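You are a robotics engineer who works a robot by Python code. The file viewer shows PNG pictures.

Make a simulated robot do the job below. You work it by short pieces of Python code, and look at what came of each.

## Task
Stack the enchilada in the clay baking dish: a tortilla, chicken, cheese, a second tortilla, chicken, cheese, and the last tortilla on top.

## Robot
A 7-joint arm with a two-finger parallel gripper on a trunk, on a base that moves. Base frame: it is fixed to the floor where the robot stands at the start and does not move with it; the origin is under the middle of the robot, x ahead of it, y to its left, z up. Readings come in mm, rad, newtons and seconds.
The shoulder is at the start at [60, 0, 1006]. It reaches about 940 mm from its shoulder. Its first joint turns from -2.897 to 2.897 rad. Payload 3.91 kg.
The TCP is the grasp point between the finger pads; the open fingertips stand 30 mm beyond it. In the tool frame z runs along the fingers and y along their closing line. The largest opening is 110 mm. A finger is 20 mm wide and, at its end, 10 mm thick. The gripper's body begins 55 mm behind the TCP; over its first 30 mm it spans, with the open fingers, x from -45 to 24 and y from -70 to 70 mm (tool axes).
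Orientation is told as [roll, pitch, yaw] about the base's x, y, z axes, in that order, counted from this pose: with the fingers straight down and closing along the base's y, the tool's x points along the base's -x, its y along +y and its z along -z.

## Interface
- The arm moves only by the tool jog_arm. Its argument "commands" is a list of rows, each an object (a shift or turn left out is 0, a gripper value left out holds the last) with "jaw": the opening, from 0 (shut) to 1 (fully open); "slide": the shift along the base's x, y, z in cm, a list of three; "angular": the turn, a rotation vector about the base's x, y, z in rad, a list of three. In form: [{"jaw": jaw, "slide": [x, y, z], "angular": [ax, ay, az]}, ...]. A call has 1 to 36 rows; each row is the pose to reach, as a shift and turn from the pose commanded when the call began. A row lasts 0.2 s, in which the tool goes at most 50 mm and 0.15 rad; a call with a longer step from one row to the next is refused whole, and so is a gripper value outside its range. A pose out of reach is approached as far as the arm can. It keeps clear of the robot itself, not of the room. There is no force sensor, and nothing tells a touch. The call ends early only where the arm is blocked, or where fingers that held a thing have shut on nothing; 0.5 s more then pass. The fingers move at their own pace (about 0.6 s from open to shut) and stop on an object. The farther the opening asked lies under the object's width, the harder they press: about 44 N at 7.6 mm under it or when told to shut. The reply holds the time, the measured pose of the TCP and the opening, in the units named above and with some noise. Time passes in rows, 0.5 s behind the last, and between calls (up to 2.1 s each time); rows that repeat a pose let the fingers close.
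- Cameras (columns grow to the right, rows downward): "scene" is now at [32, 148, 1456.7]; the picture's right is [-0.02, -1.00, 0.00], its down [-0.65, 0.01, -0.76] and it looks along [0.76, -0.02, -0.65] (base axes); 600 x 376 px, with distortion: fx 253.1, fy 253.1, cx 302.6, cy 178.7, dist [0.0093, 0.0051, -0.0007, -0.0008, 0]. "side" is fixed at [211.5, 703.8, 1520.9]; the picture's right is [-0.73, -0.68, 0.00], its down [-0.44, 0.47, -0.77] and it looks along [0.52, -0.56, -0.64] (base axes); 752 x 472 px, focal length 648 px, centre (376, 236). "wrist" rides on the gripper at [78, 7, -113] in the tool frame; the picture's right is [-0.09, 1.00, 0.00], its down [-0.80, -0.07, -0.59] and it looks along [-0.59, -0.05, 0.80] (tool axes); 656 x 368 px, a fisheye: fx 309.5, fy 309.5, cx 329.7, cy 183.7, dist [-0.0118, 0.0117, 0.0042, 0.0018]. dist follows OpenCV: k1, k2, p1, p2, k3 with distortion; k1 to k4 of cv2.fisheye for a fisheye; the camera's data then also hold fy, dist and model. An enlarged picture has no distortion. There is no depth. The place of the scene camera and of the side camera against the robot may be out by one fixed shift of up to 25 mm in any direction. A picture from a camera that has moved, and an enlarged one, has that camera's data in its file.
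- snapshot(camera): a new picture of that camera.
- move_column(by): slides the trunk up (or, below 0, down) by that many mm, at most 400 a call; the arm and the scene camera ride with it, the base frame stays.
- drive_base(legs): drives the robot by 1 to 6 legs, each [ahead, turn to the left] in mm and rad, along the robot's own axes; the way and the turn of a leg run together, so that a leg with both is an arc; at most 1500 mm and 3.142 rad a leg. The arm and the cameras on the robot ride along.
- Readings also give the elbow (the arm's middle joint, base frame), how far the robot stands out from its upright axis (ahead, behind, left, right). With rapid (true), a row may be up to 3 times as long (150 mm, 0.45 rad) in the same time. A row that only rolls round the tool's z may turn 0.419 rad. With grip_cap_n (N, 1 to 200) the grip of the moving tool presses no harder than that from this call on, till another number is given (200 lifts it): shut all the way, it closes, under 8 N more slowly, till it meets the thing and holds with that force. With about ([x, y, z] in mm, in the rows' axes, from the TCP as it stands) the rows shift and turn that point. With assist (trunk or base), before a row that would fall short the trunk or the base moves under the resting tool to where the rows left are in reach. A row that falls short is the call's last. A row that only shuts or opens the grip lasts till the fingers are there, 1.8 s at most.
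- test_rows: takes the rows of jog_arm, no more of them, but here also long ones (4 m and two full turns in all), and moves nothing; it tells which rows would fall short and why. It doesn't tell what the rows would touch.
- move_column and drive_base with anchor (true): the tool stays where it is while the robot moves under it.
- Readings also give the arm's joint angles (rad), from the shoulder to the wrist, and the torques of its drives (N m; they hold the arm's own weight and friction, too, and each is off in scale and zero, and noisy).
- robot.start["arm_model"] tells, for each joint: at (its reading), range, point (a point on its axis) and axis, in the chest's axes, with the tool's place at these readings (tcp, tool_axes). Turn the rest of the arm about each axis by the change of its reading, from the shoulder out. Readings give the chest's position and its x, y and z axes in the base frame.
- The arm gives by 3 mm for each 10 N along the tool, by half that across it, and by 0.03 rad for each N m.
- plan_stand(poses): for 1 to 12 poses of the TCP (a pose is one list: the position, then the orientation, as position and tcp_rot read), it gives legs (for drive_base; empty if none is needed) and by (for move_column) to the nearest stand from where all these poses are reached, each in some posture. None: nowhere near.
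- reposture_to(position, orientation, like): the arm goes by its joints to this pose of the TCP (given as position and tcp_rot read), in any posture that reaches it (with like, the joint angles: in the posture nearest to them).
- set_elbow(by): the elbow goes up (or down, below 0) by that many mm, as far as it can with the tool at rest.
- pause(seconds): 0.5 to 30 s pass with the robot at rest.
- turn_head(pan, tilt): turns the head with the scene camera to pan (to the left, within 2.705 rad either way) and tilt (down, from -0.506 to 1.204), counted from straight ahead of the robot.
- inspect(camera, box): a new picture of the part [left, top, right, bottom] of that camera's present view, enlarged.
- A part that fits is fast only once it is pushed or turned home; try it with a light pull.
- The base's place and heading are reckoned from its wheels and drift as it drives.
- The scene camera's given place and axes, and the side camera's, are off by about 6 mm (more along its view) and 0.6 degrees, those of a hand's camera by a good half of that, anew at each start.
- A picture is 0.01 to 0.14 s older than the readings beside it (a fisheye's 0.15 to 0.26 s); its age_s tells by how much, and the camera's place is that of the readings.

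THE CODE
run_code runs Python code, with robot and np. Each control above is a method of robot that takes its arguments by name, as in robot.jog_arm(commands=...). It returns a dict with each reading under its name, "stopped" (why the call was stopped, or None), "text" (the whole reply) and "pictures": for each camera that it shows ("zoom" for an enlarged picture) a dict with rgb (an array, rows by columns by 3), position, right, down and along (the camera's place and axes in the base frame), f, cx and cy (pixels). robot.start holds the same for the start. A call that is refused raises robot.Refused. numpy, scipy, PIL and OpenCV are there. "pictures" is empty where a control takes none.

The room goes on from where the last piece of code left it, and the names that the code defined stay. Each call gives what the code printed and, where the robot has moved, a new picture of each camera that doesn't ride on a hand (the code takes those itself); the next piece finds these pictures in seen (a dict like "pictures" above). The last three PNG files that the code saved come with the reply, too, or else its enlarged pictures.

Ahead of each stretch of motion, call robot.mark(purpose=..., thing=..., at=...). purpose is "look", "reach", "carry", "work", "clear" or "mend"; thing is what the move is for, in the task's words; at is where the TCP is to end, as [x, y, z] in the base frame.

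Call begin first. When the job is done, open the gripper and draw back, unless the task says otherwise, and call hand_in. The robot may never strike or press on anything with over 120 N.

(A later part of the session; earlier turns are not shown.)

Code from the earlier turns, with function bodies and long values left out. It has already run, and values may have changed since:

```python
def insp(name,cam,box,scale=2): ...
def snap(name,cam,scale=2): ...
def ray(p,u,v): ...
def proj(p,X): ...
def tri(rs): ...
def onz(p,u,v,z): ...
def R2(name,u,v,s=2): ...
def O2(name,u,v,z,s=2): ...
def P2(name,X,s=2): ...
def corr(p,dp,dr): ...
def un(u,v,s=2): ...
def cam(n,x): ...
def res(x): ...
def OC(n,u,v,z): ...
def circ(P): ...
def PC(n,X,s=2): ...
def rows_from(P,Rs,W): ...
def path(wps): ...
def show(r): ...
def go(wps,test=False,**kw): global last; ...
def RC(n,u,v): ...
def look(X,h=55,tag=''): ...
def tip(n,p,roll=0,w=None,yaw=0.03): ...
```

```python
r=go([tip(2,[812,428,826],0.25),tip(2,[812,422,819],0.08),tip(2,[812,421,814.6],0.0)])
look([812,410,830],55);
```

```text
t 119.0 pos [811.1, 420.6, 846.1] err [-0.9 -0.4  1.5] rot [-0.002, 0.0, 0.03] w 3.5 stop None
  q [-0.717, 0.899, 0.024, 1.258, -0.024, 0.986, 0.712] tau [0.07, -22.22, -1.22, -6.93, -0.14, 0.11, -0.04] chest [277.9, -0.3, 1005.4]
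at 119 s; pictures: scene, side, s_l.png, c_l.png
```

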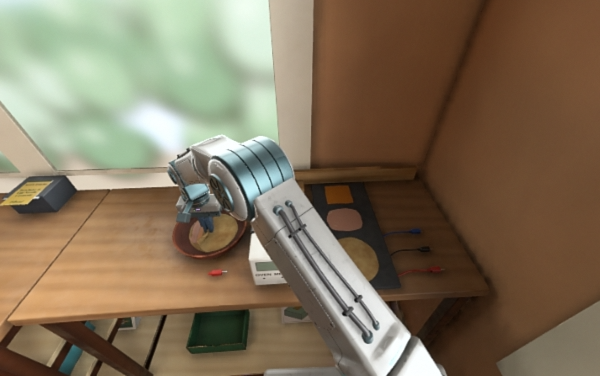

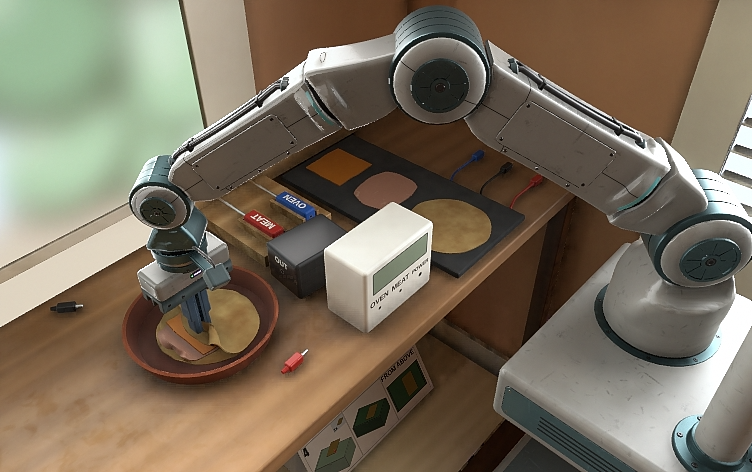

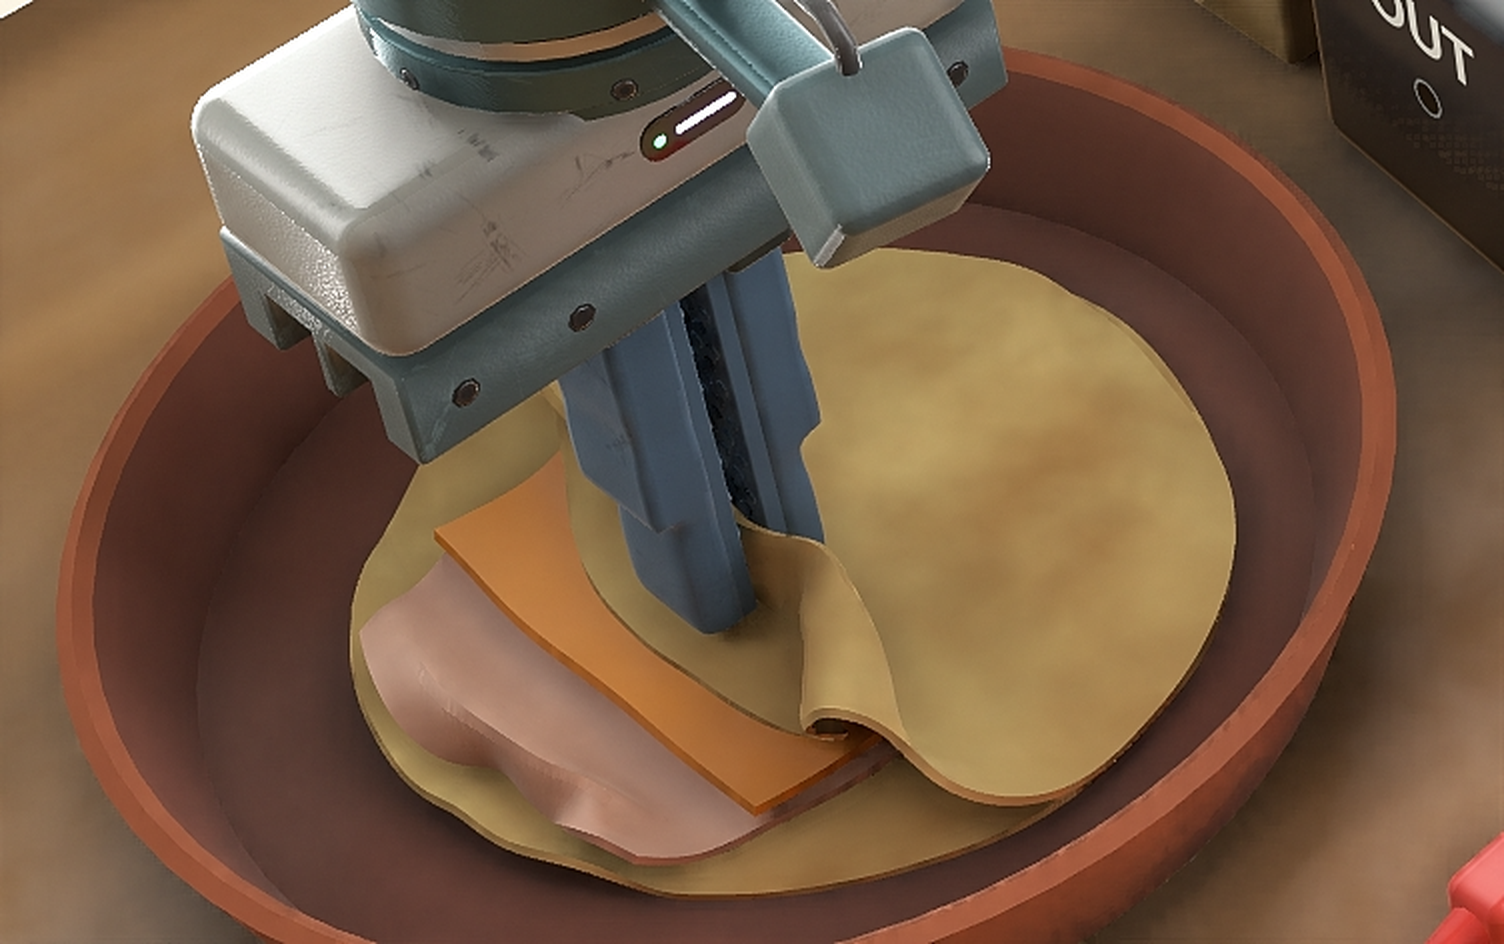

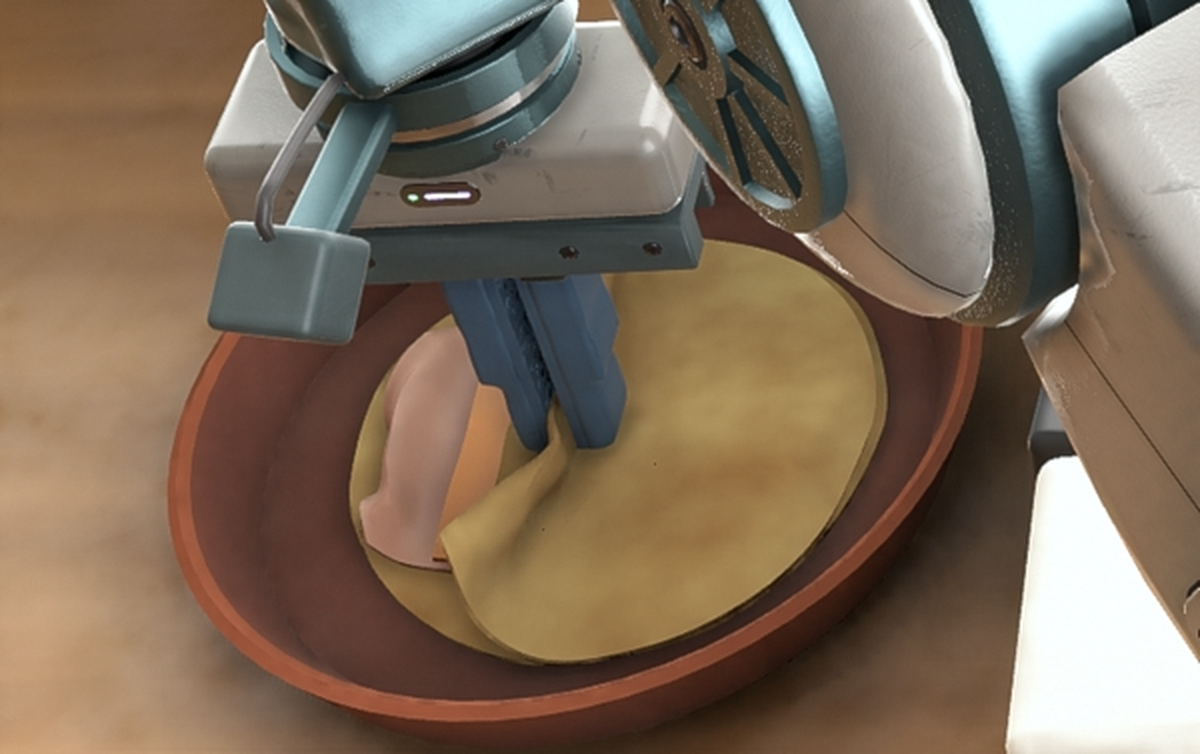

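```python
r=go([tip(1,[812,424,814.6],0,10),tip(3,[812,433,814.6],0.0,29)],grip_cap_n=200)
look([812,420,830],55);
```

```text
t 120.0 pos [811.7, 431.7, 844.3] err [-0.3 -1.3 -0.3] rot [-0.005, 0.0, 0.027] w 29.7 stop None
  q [-0.731, 0.922, 0.023, 1.211, -0.026, 1.012, 0.726] tau [-0.14, -22.65, -0.25, -7.32, 0.17, -0.14, -0.06] chest [277.9, -0.3, 1005.4]
at 120 s; pictures: scene, side, s_l.png, c_l.png
```

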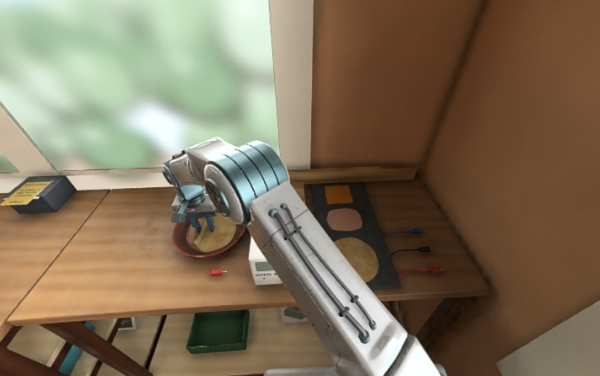

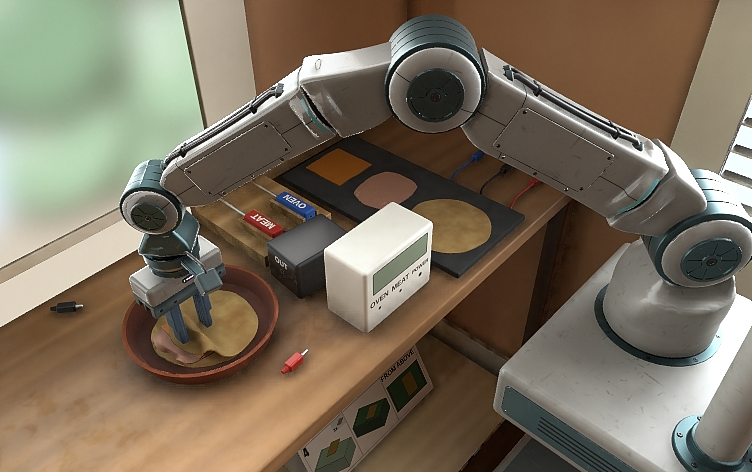

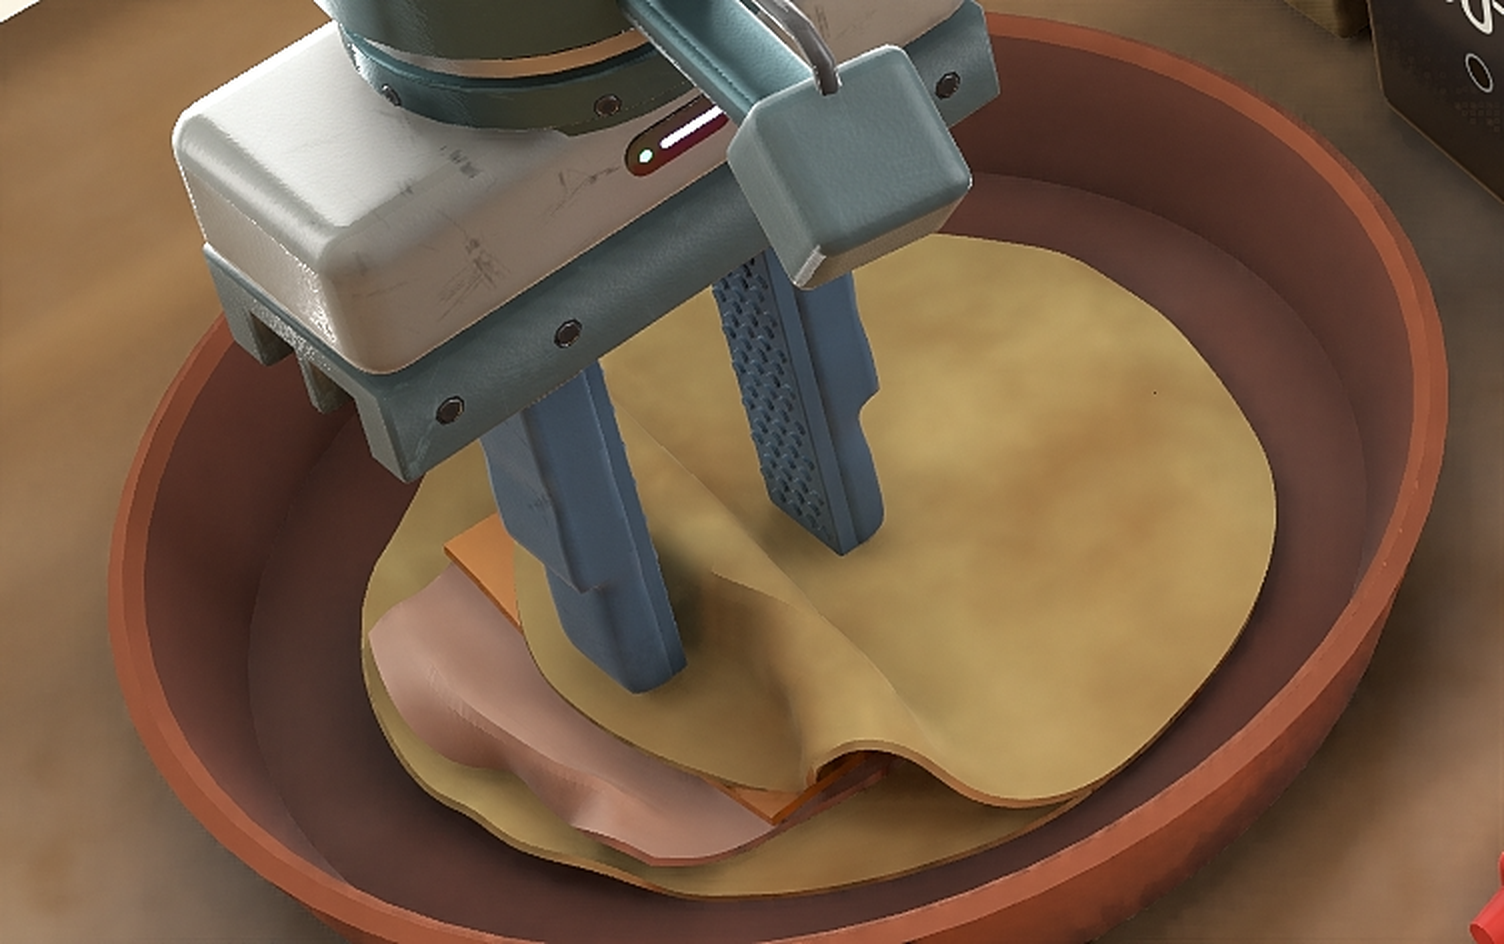

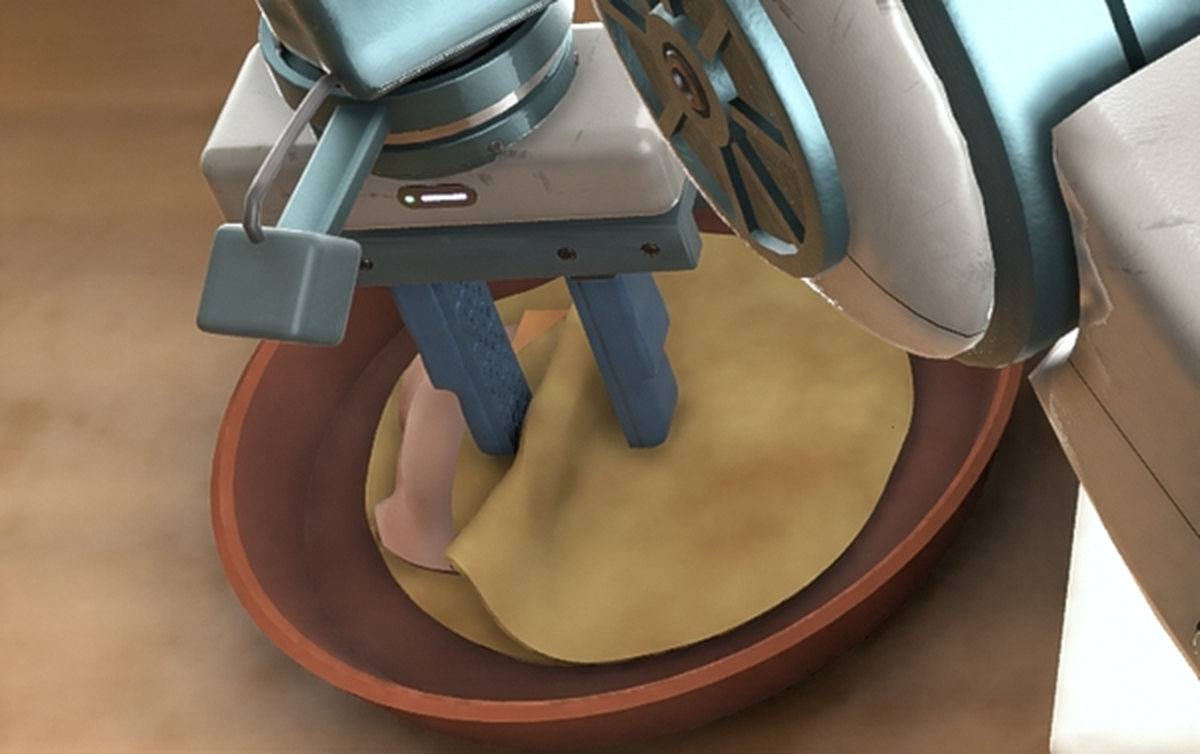

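```python
r=go([tip(2,[812,437.5,813.9],-0.005,41),tip(2,[812,442,813.2],-0.02,53)])
look([812,420,830],55);
```

```text
t 121.2 pos [811.8, 441.8, 843.8] err [-0.2 -0.8  0.6] rot [-0.026, 0.0, 0.028] w 53.6 stop None
  q [-0.754, 0.951, 0.014, 1.155, -0.035, 1.054, 0.747] tau [-0.3, -22.32, -0.6, -7.27, 0.12, -0.16, -0.04] chest [277.8, -0.3, 1005.4]
at 121 s; pictures: scene, side, s_l.png, c_l.png
```

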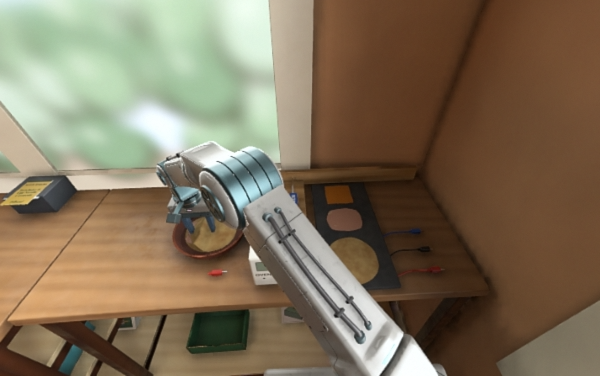

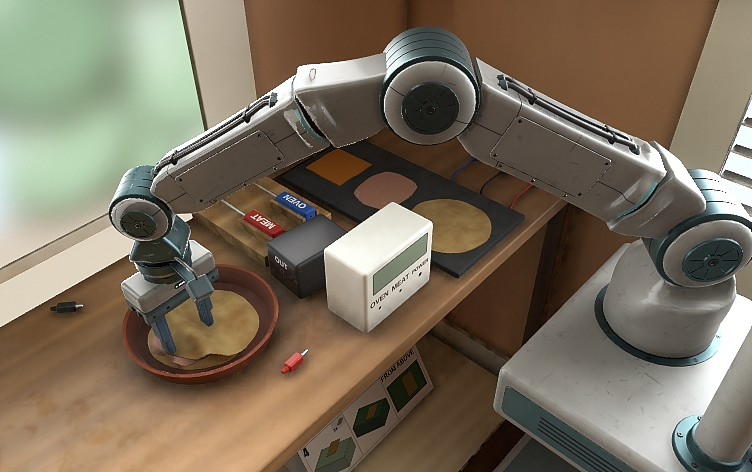

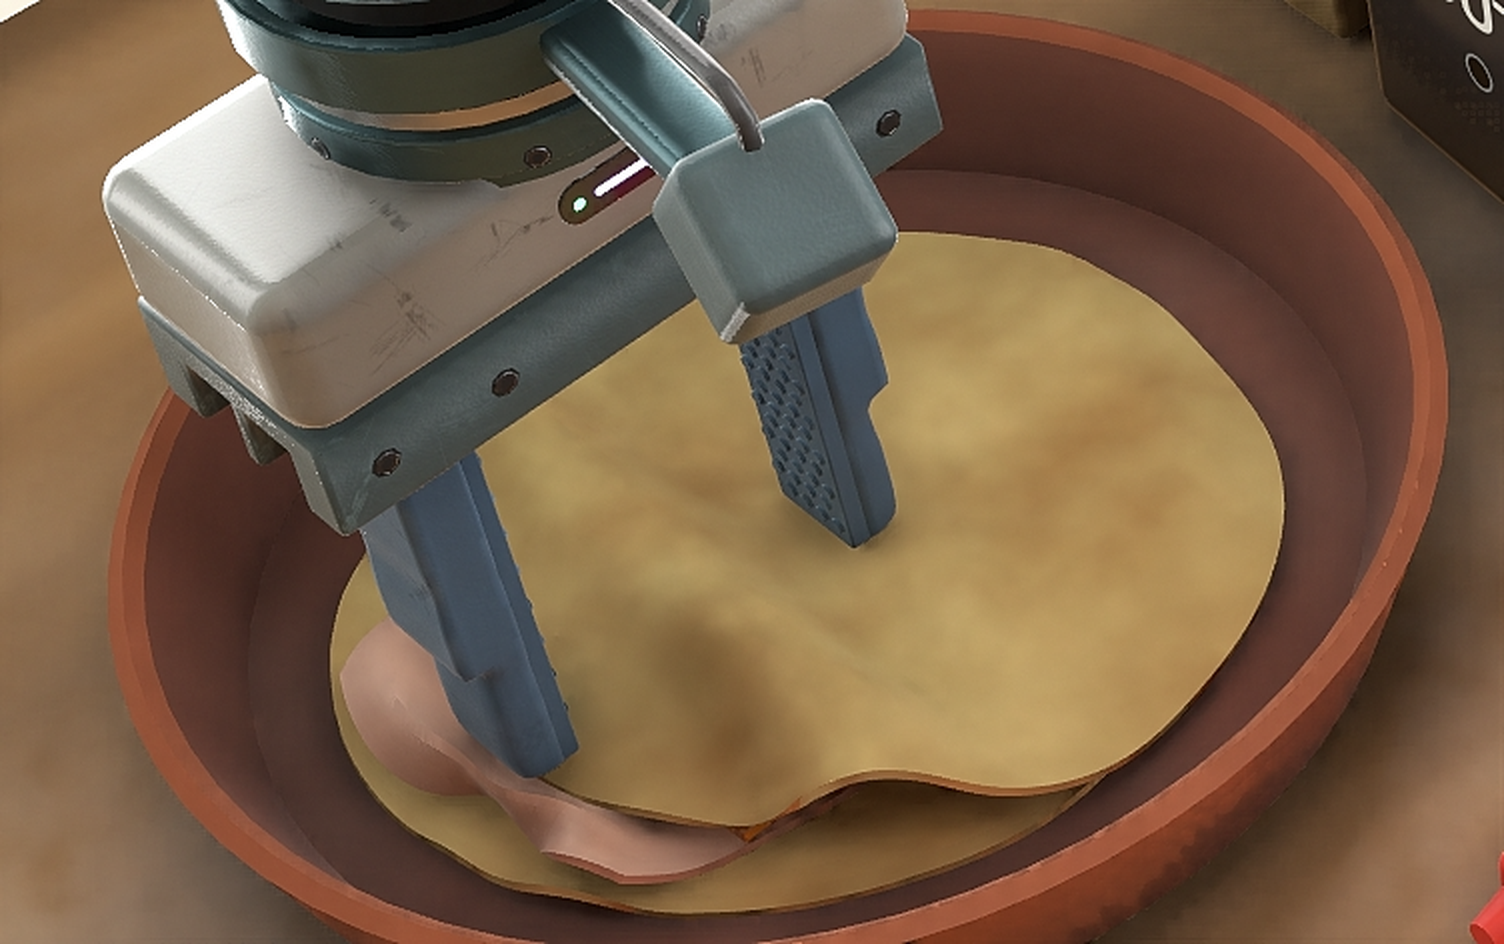

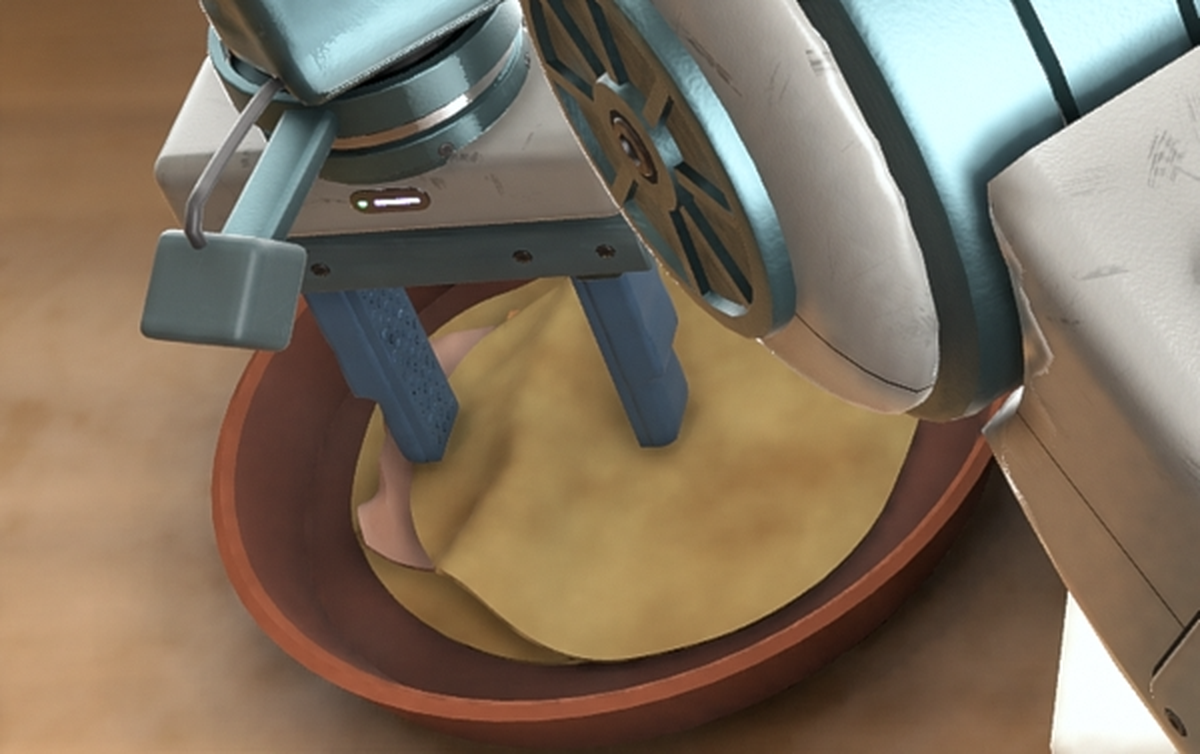

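```python
robot.mark(purpose='reach',thing='chicken',at=[840,14,843])
r=go([(2,[812,441,878],[0,0,0.03],53),(3,[818,355,940],[0,0,0.02],50),(6,[834,112,940],[0,0,-0.01],50),(3,[840,23,895],[0,0,-0.02],50),(4,[841,15,846],None,50)])
insp('s_t','side',[140,275,280,378]); insp('c_t','scene',[178,208,246,258]); snap('w','wrist');
```

```text
t 125.1 pos [841.6, 14.6, 845.4] err [ 0.6 -0.4 -0.6] rot [-0.001, -0.002, -0.022] w 50.2 stop None
  q [-0.066, 0.613, -0.042, 1.833, 0.038, 0.696, 0.019] tau [-0.17, -18.61, -1.13, -5.95, 0.0, -0.07, 0.0] chest [278.0, -0.4, 1005.4]
at 125 s; pictures: scene, side, s_t.png, c_t.png, w.png
```

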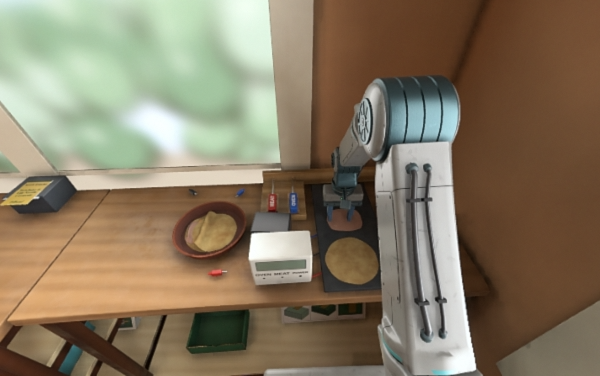

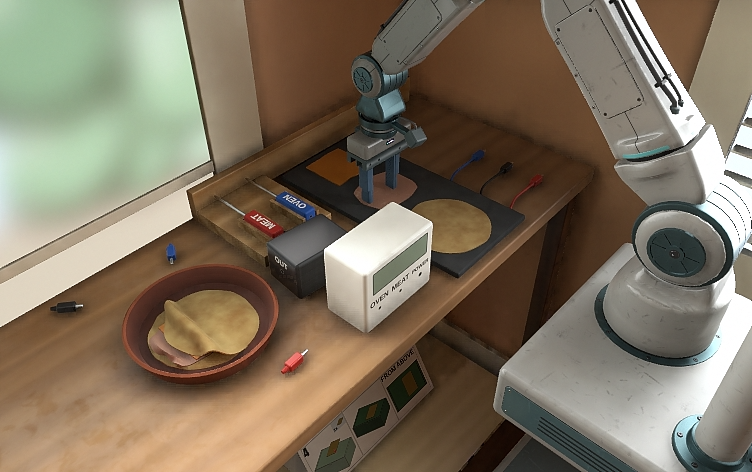

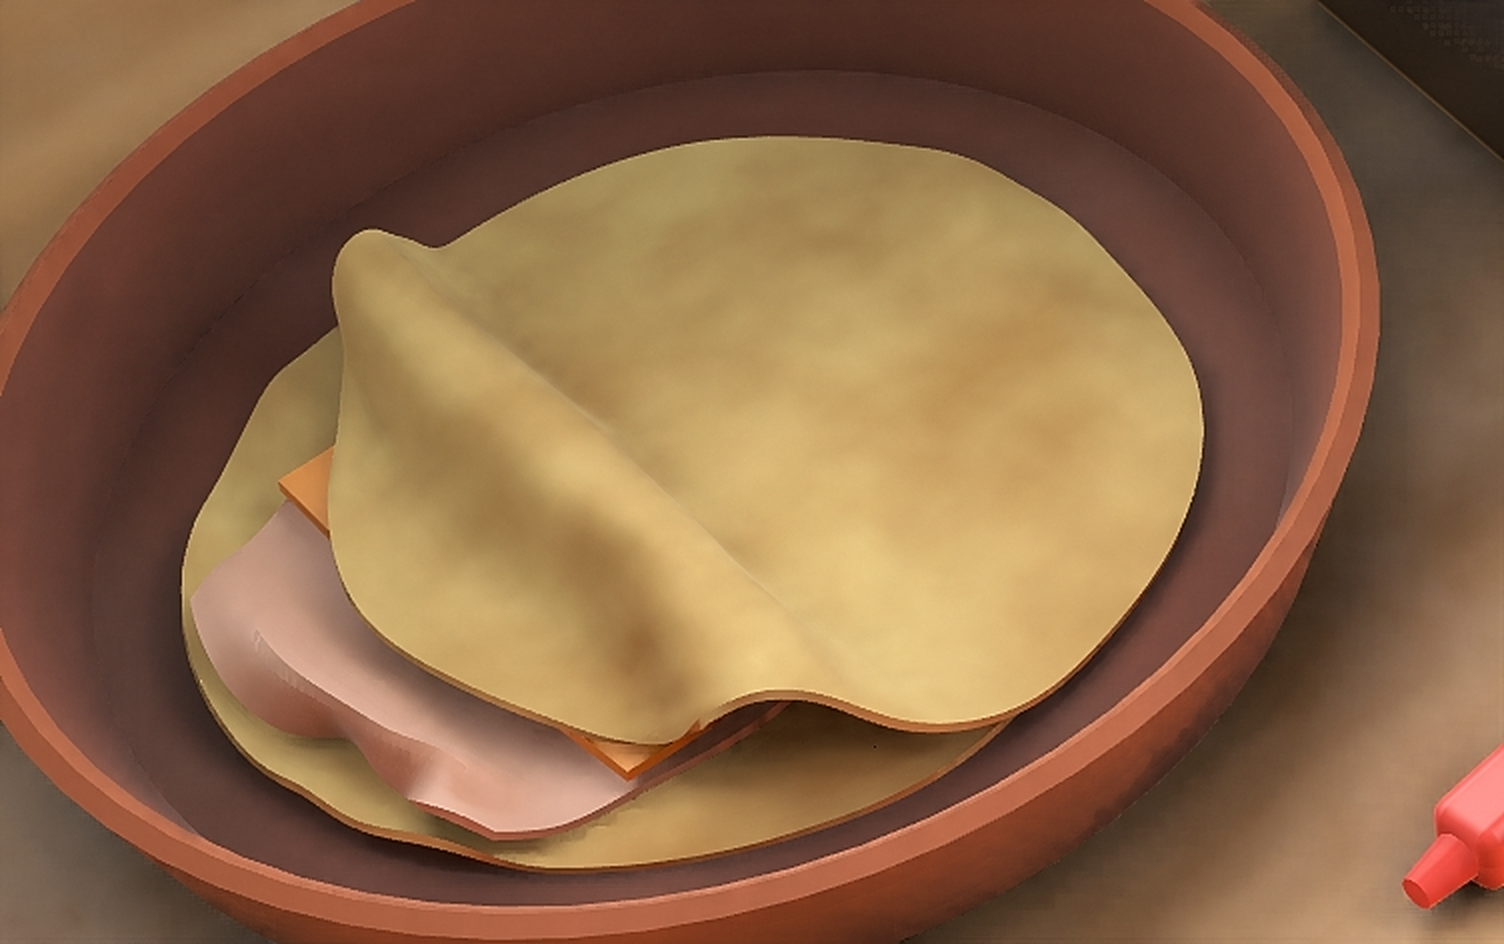

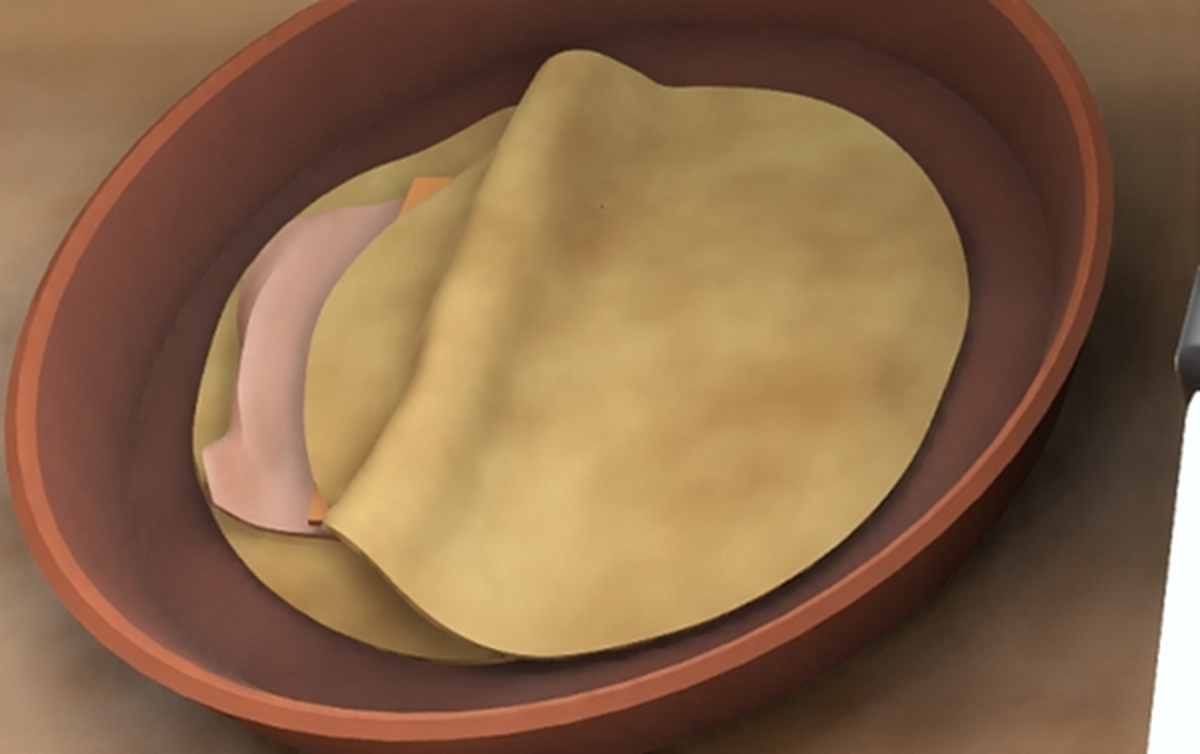

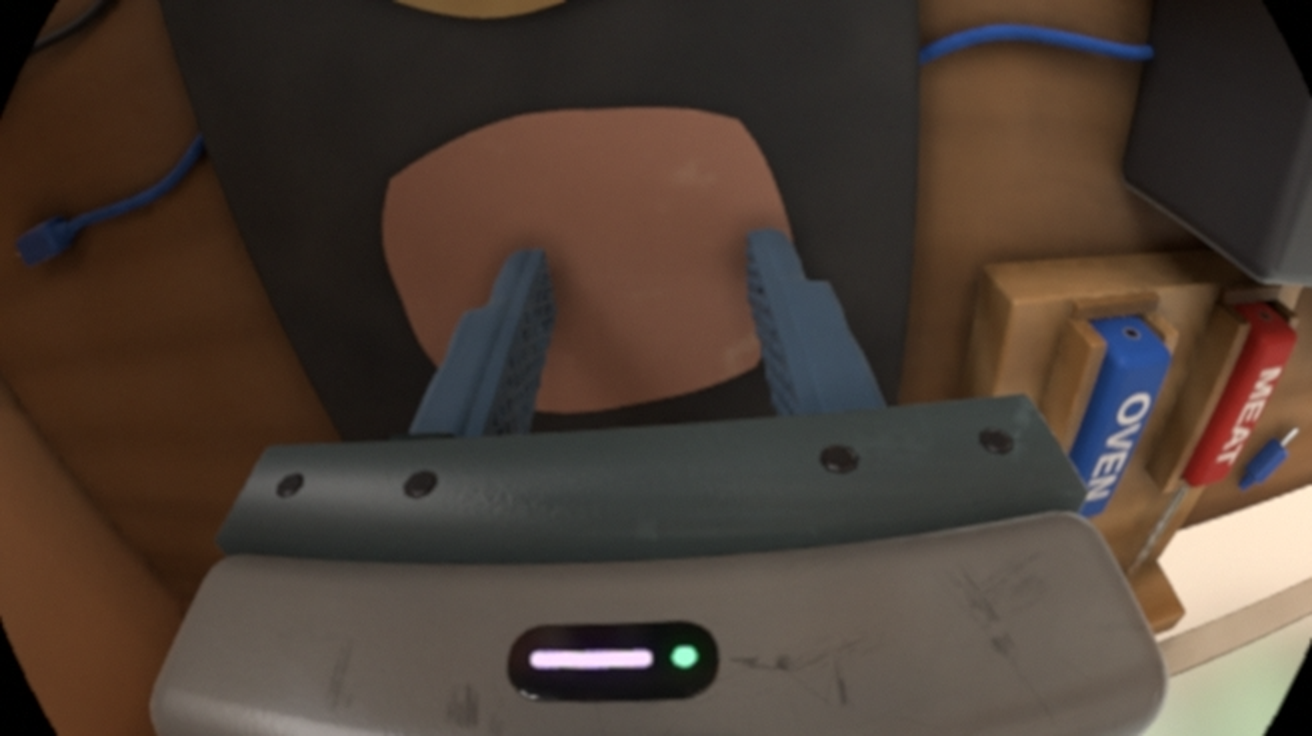

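```python
print(tri([RC('c_t',575,50),RC('s_t',370,231)]),tri([RC('c_t',330,522),RC('s_t',740,698)]),tri([RC('c_t',445,345),RC('s_t',585,470)]))
r=go([(1,[841,14,840.6],None,50)])
r=go([(1,None,None,0)],grip_cap_n=12)
insp('s_k','side',[325,135,450,220]); snap('w','wrist');
```

```text
(array([871.8, 428. , 832.7]), [1.0370949967078906, 1.0370949967078118]) (array([752. , 444.3, 832.3]), [1.003738588908858, 1.0037385889089736]) (array([798.4, 435.3, 833.5]), [3.4620466702933888, 3.4620466702931814])
t 125.6 pos [840.3, 14.2, 843.7] err [-0.7  0.2  3.1] rot [0.0, -0.006, -0.021] w 50.1 stop None
  q [-0.065, 0.614, -0.042, 1.834, 0.038, 0.688, 0.017] tau [1.44, -13.96, -1.64, -3.3, -0.18, 0.15, -0.13] chest [277.0, -0.0, 1004.8]
t 129.4 pos [841.1, 13.7, 844.2] err [ 0.1 -0.3  3.6] rot [0.001, -0.005, -0.023] w 3.5 stop None
  q [-0.063, 0.614, -0.042, 1.834, 0.038, 0.688, 0.017] tau [0.6, -13.55, -1.02, -4.48, 0.04, -0.22, -0.06] chest [276.9, -0.1, 1004.5]
at 129 s; pictures: scene, side, s_k.png, w.png
```

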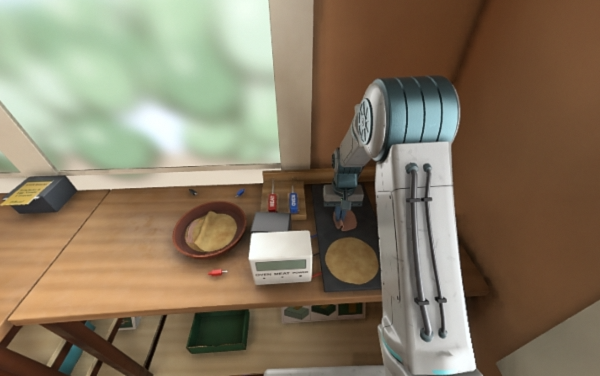

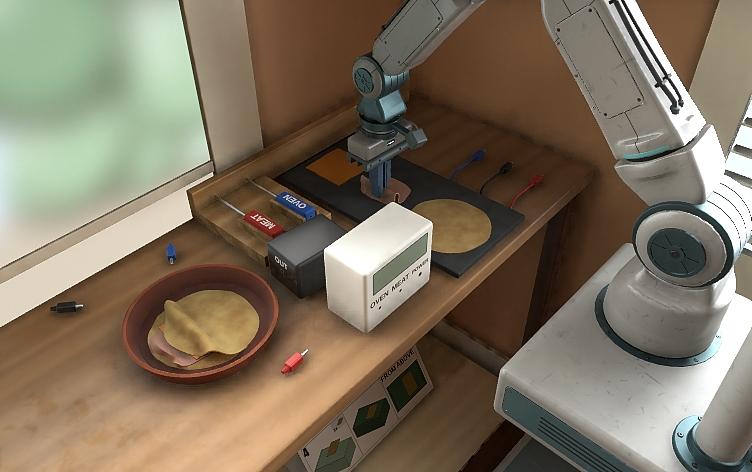

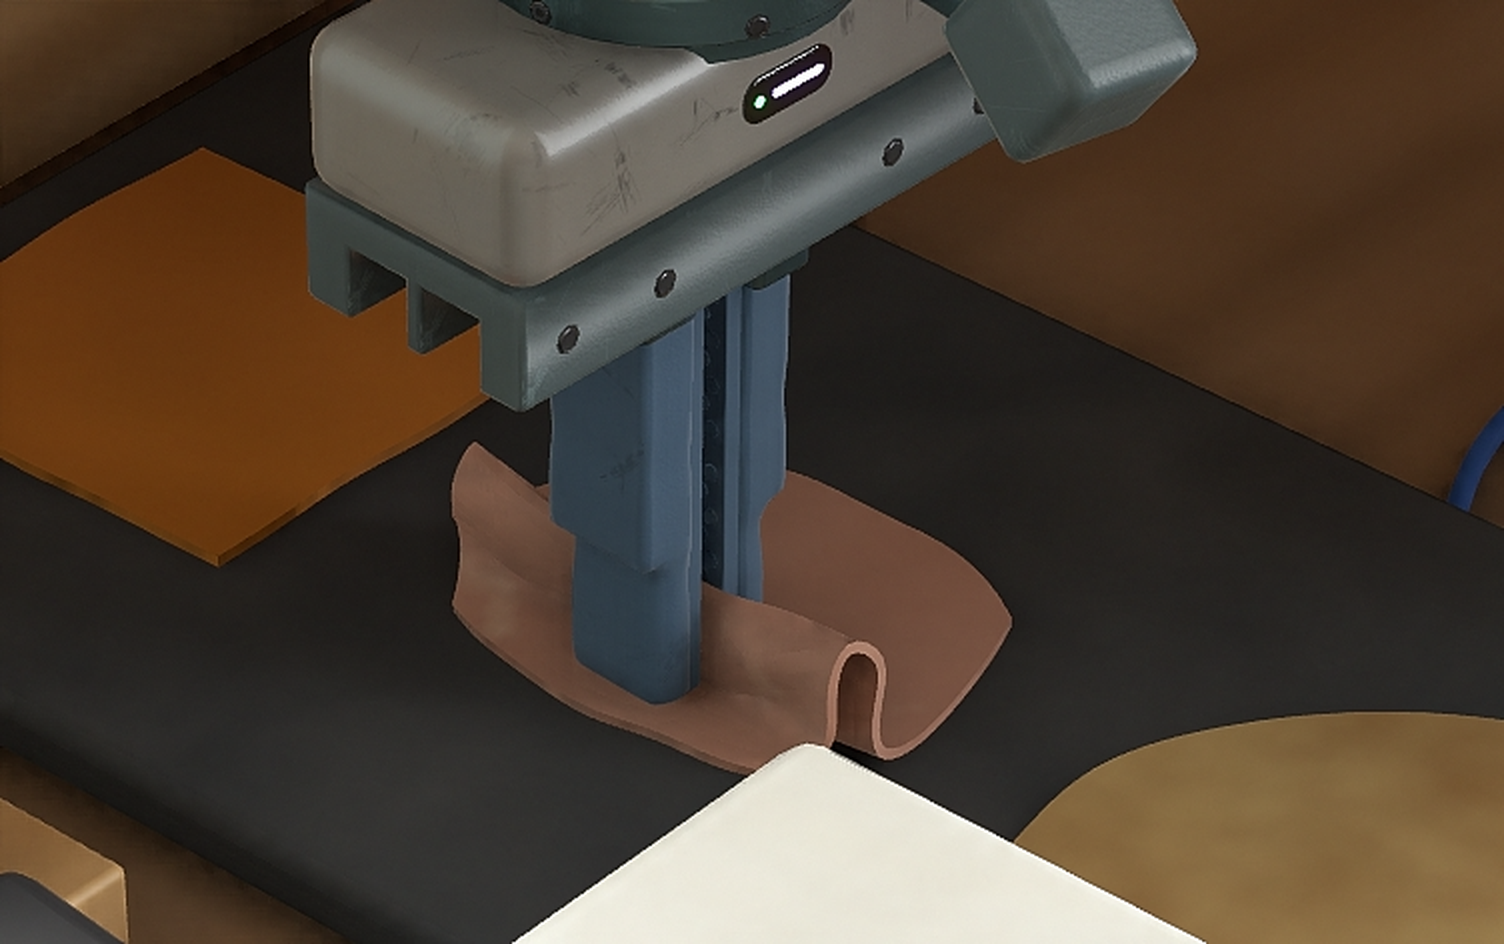

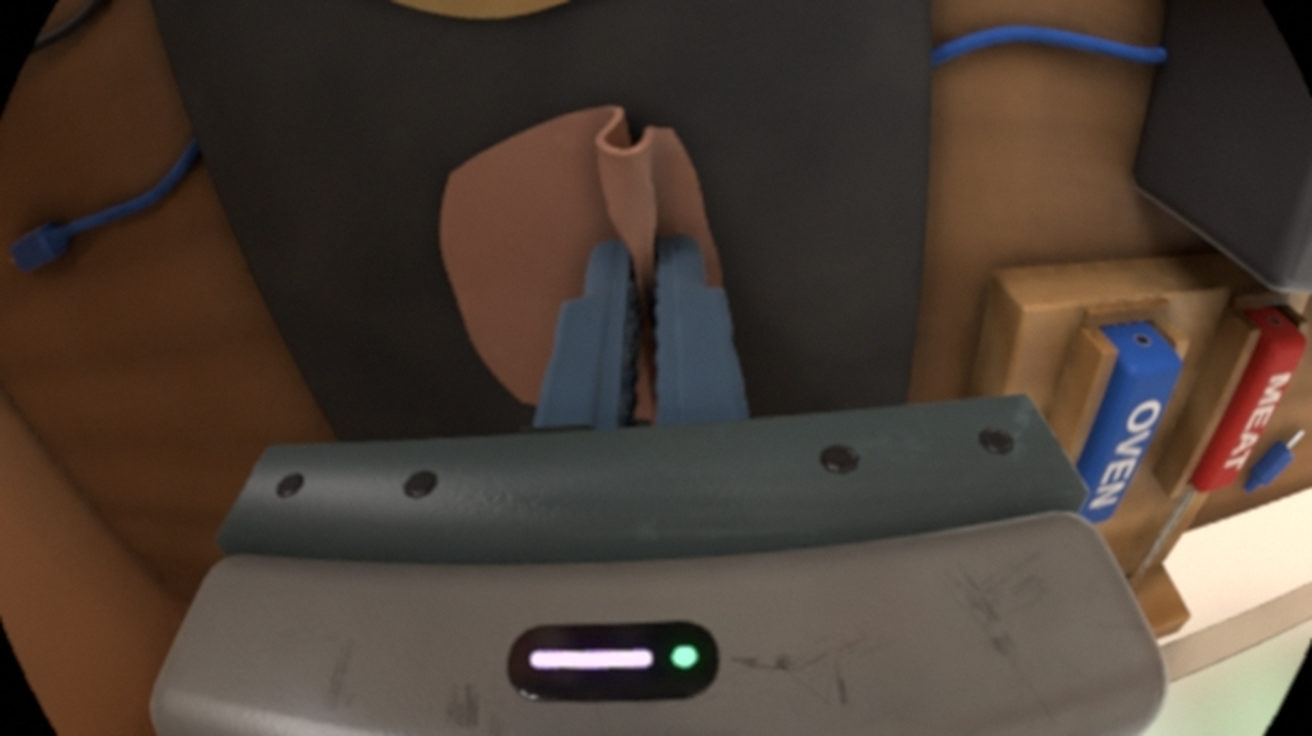

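```python
robot.mark(purpose='carry',thing='chicken',at=[811,431,847])
r=go([(2,[841,14,868],None,None),(4,[838,55,960],None,None),(7,[822,295,968],[0,0,0.0],None),(3,[813,362,935],[0,0,0.01],None),(3,[812,372,893],None,None),
      tip(2,[812,388,852],0.05,yaw=0.01),tip(2,[812,416,850],0.22,yaw=0.01),tip(2,[812,435,848],0.38,yaw=0.01),tip(2,[812,434,836],0.38,yaw=0.01)],grip_cap_n=8)
look([812,420,830],55);
```

```text
t 135.1 pos [810.6, 423.1, 863.1] err [-1.5  0.2 -0.8] rot [0.379, -0.005, 0.006] w 3.9 stop None
  q [-0.463, 0.794, 0.265, 1.487, 0.192, 0.66, 0.48] tau [0.12, -21.99, 1.4, -7.62, 0.26, -0.18, -0.05] chest [278.0, 1.3, 1005.3]
at 135 s; pictures: scene, side, s_l.png, c_l.png
```

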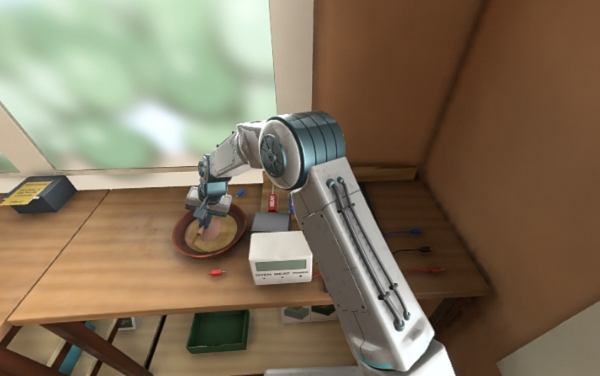

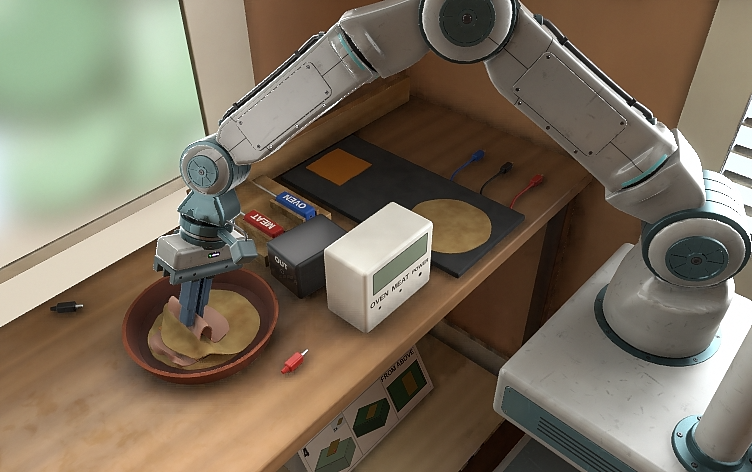

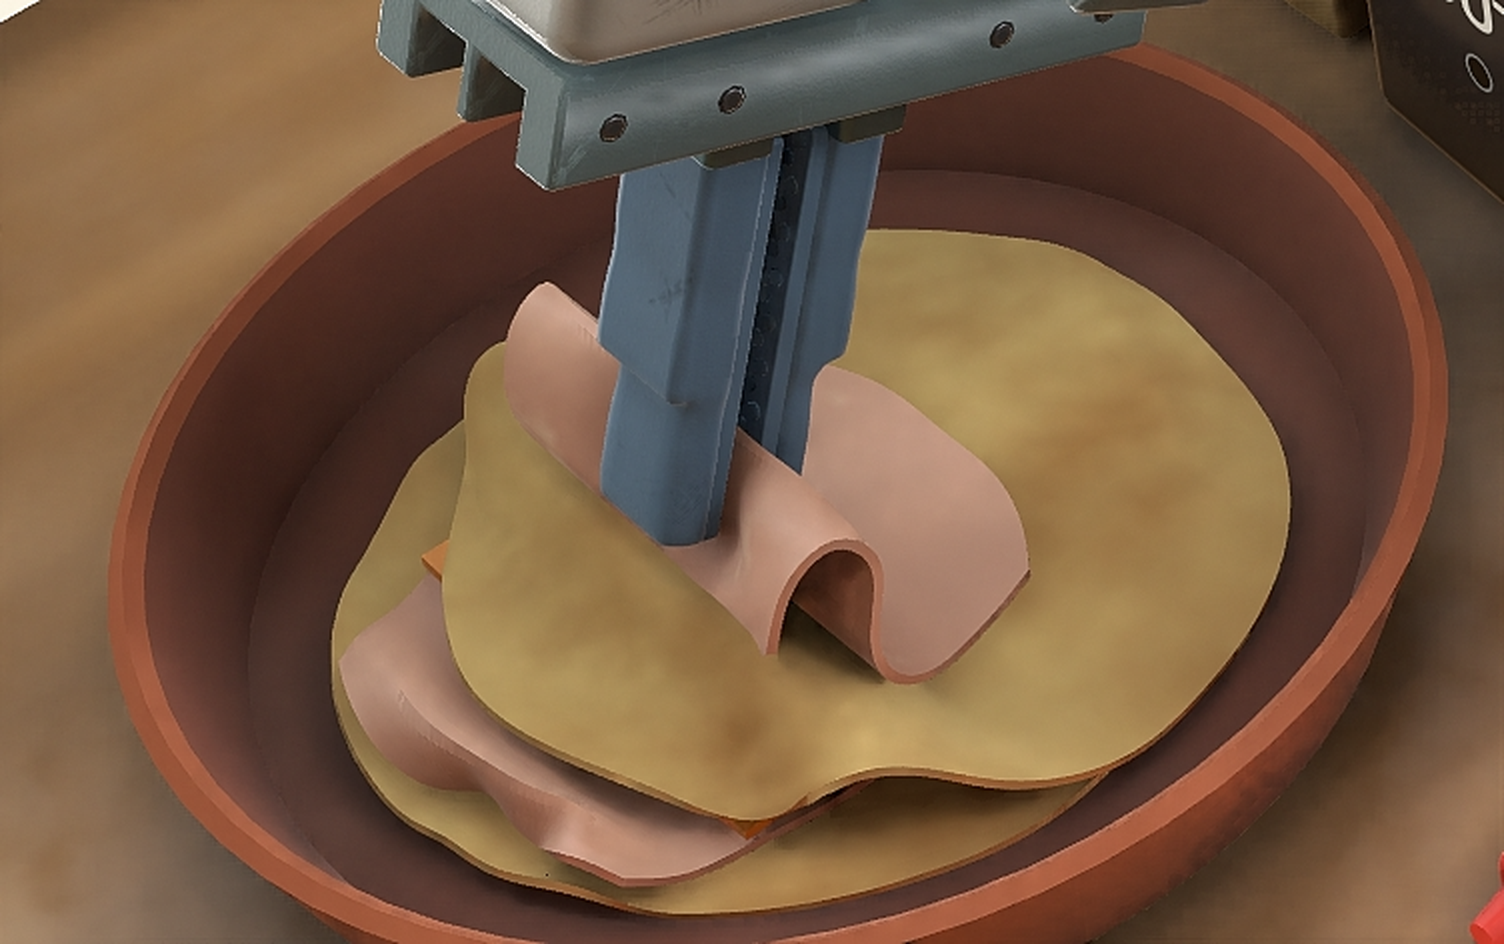

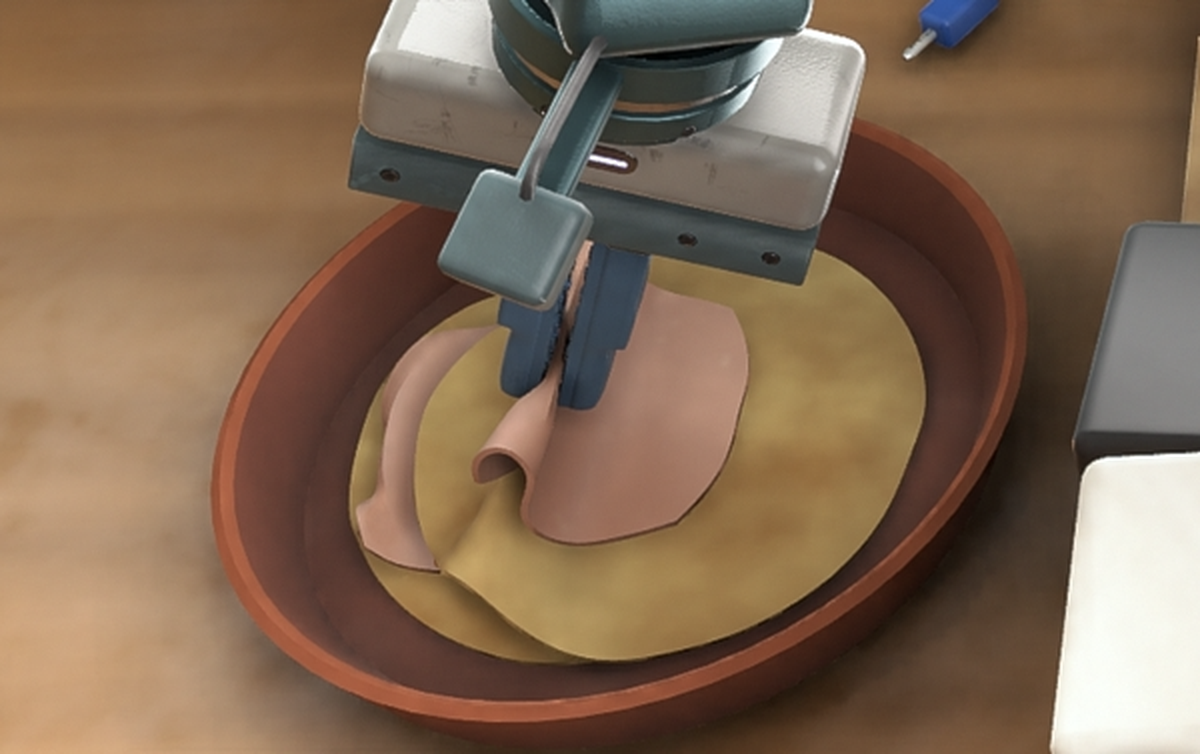

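```python
for p in [(700,587),(668,548),(600,492),(560,460)]:
    o,d=RC('s_l',*p); print([o+d*(z-o[2])/d[2] for z in (832,828,824,820)])
print('flap corner',tri([RC('c_l',478,483),RC('s_l',771,655)]))
look([800,436,830],22,'z'); snap('w','wrist');
```

```text
[array([797.2, 440.4, 832. ]), array([800.8, 438.8, 828. ]), array([804.3, 437.2, 824. ]), array([807.9, 435.6, 820. ])]
[array([808., 439., 832.]), array([811.6, 437.4, 828. ]), array([815.2, 435.9, 824. ]), array([818.8, 434.3, 820. ])]
[array([826.3, 439.5, 832. ]), array([830.1, 438. , 828. ]), array([833.8, 436.4, 824. ]), array([837.5, 434.8, 820. ])]
[array([837.1, 440. , 832. ]), array([840.9, 438.4, 828. ]), array([844.7, 436.8, 824. ]), array([848.5, 435.2, 820. ])]
flap corner (array([774. , 442.6, 836.4]), [0.4901551072560522, 0.4901551072561])
at 135 s; pictures: s_lz.png, c_lz.png, w.png
```

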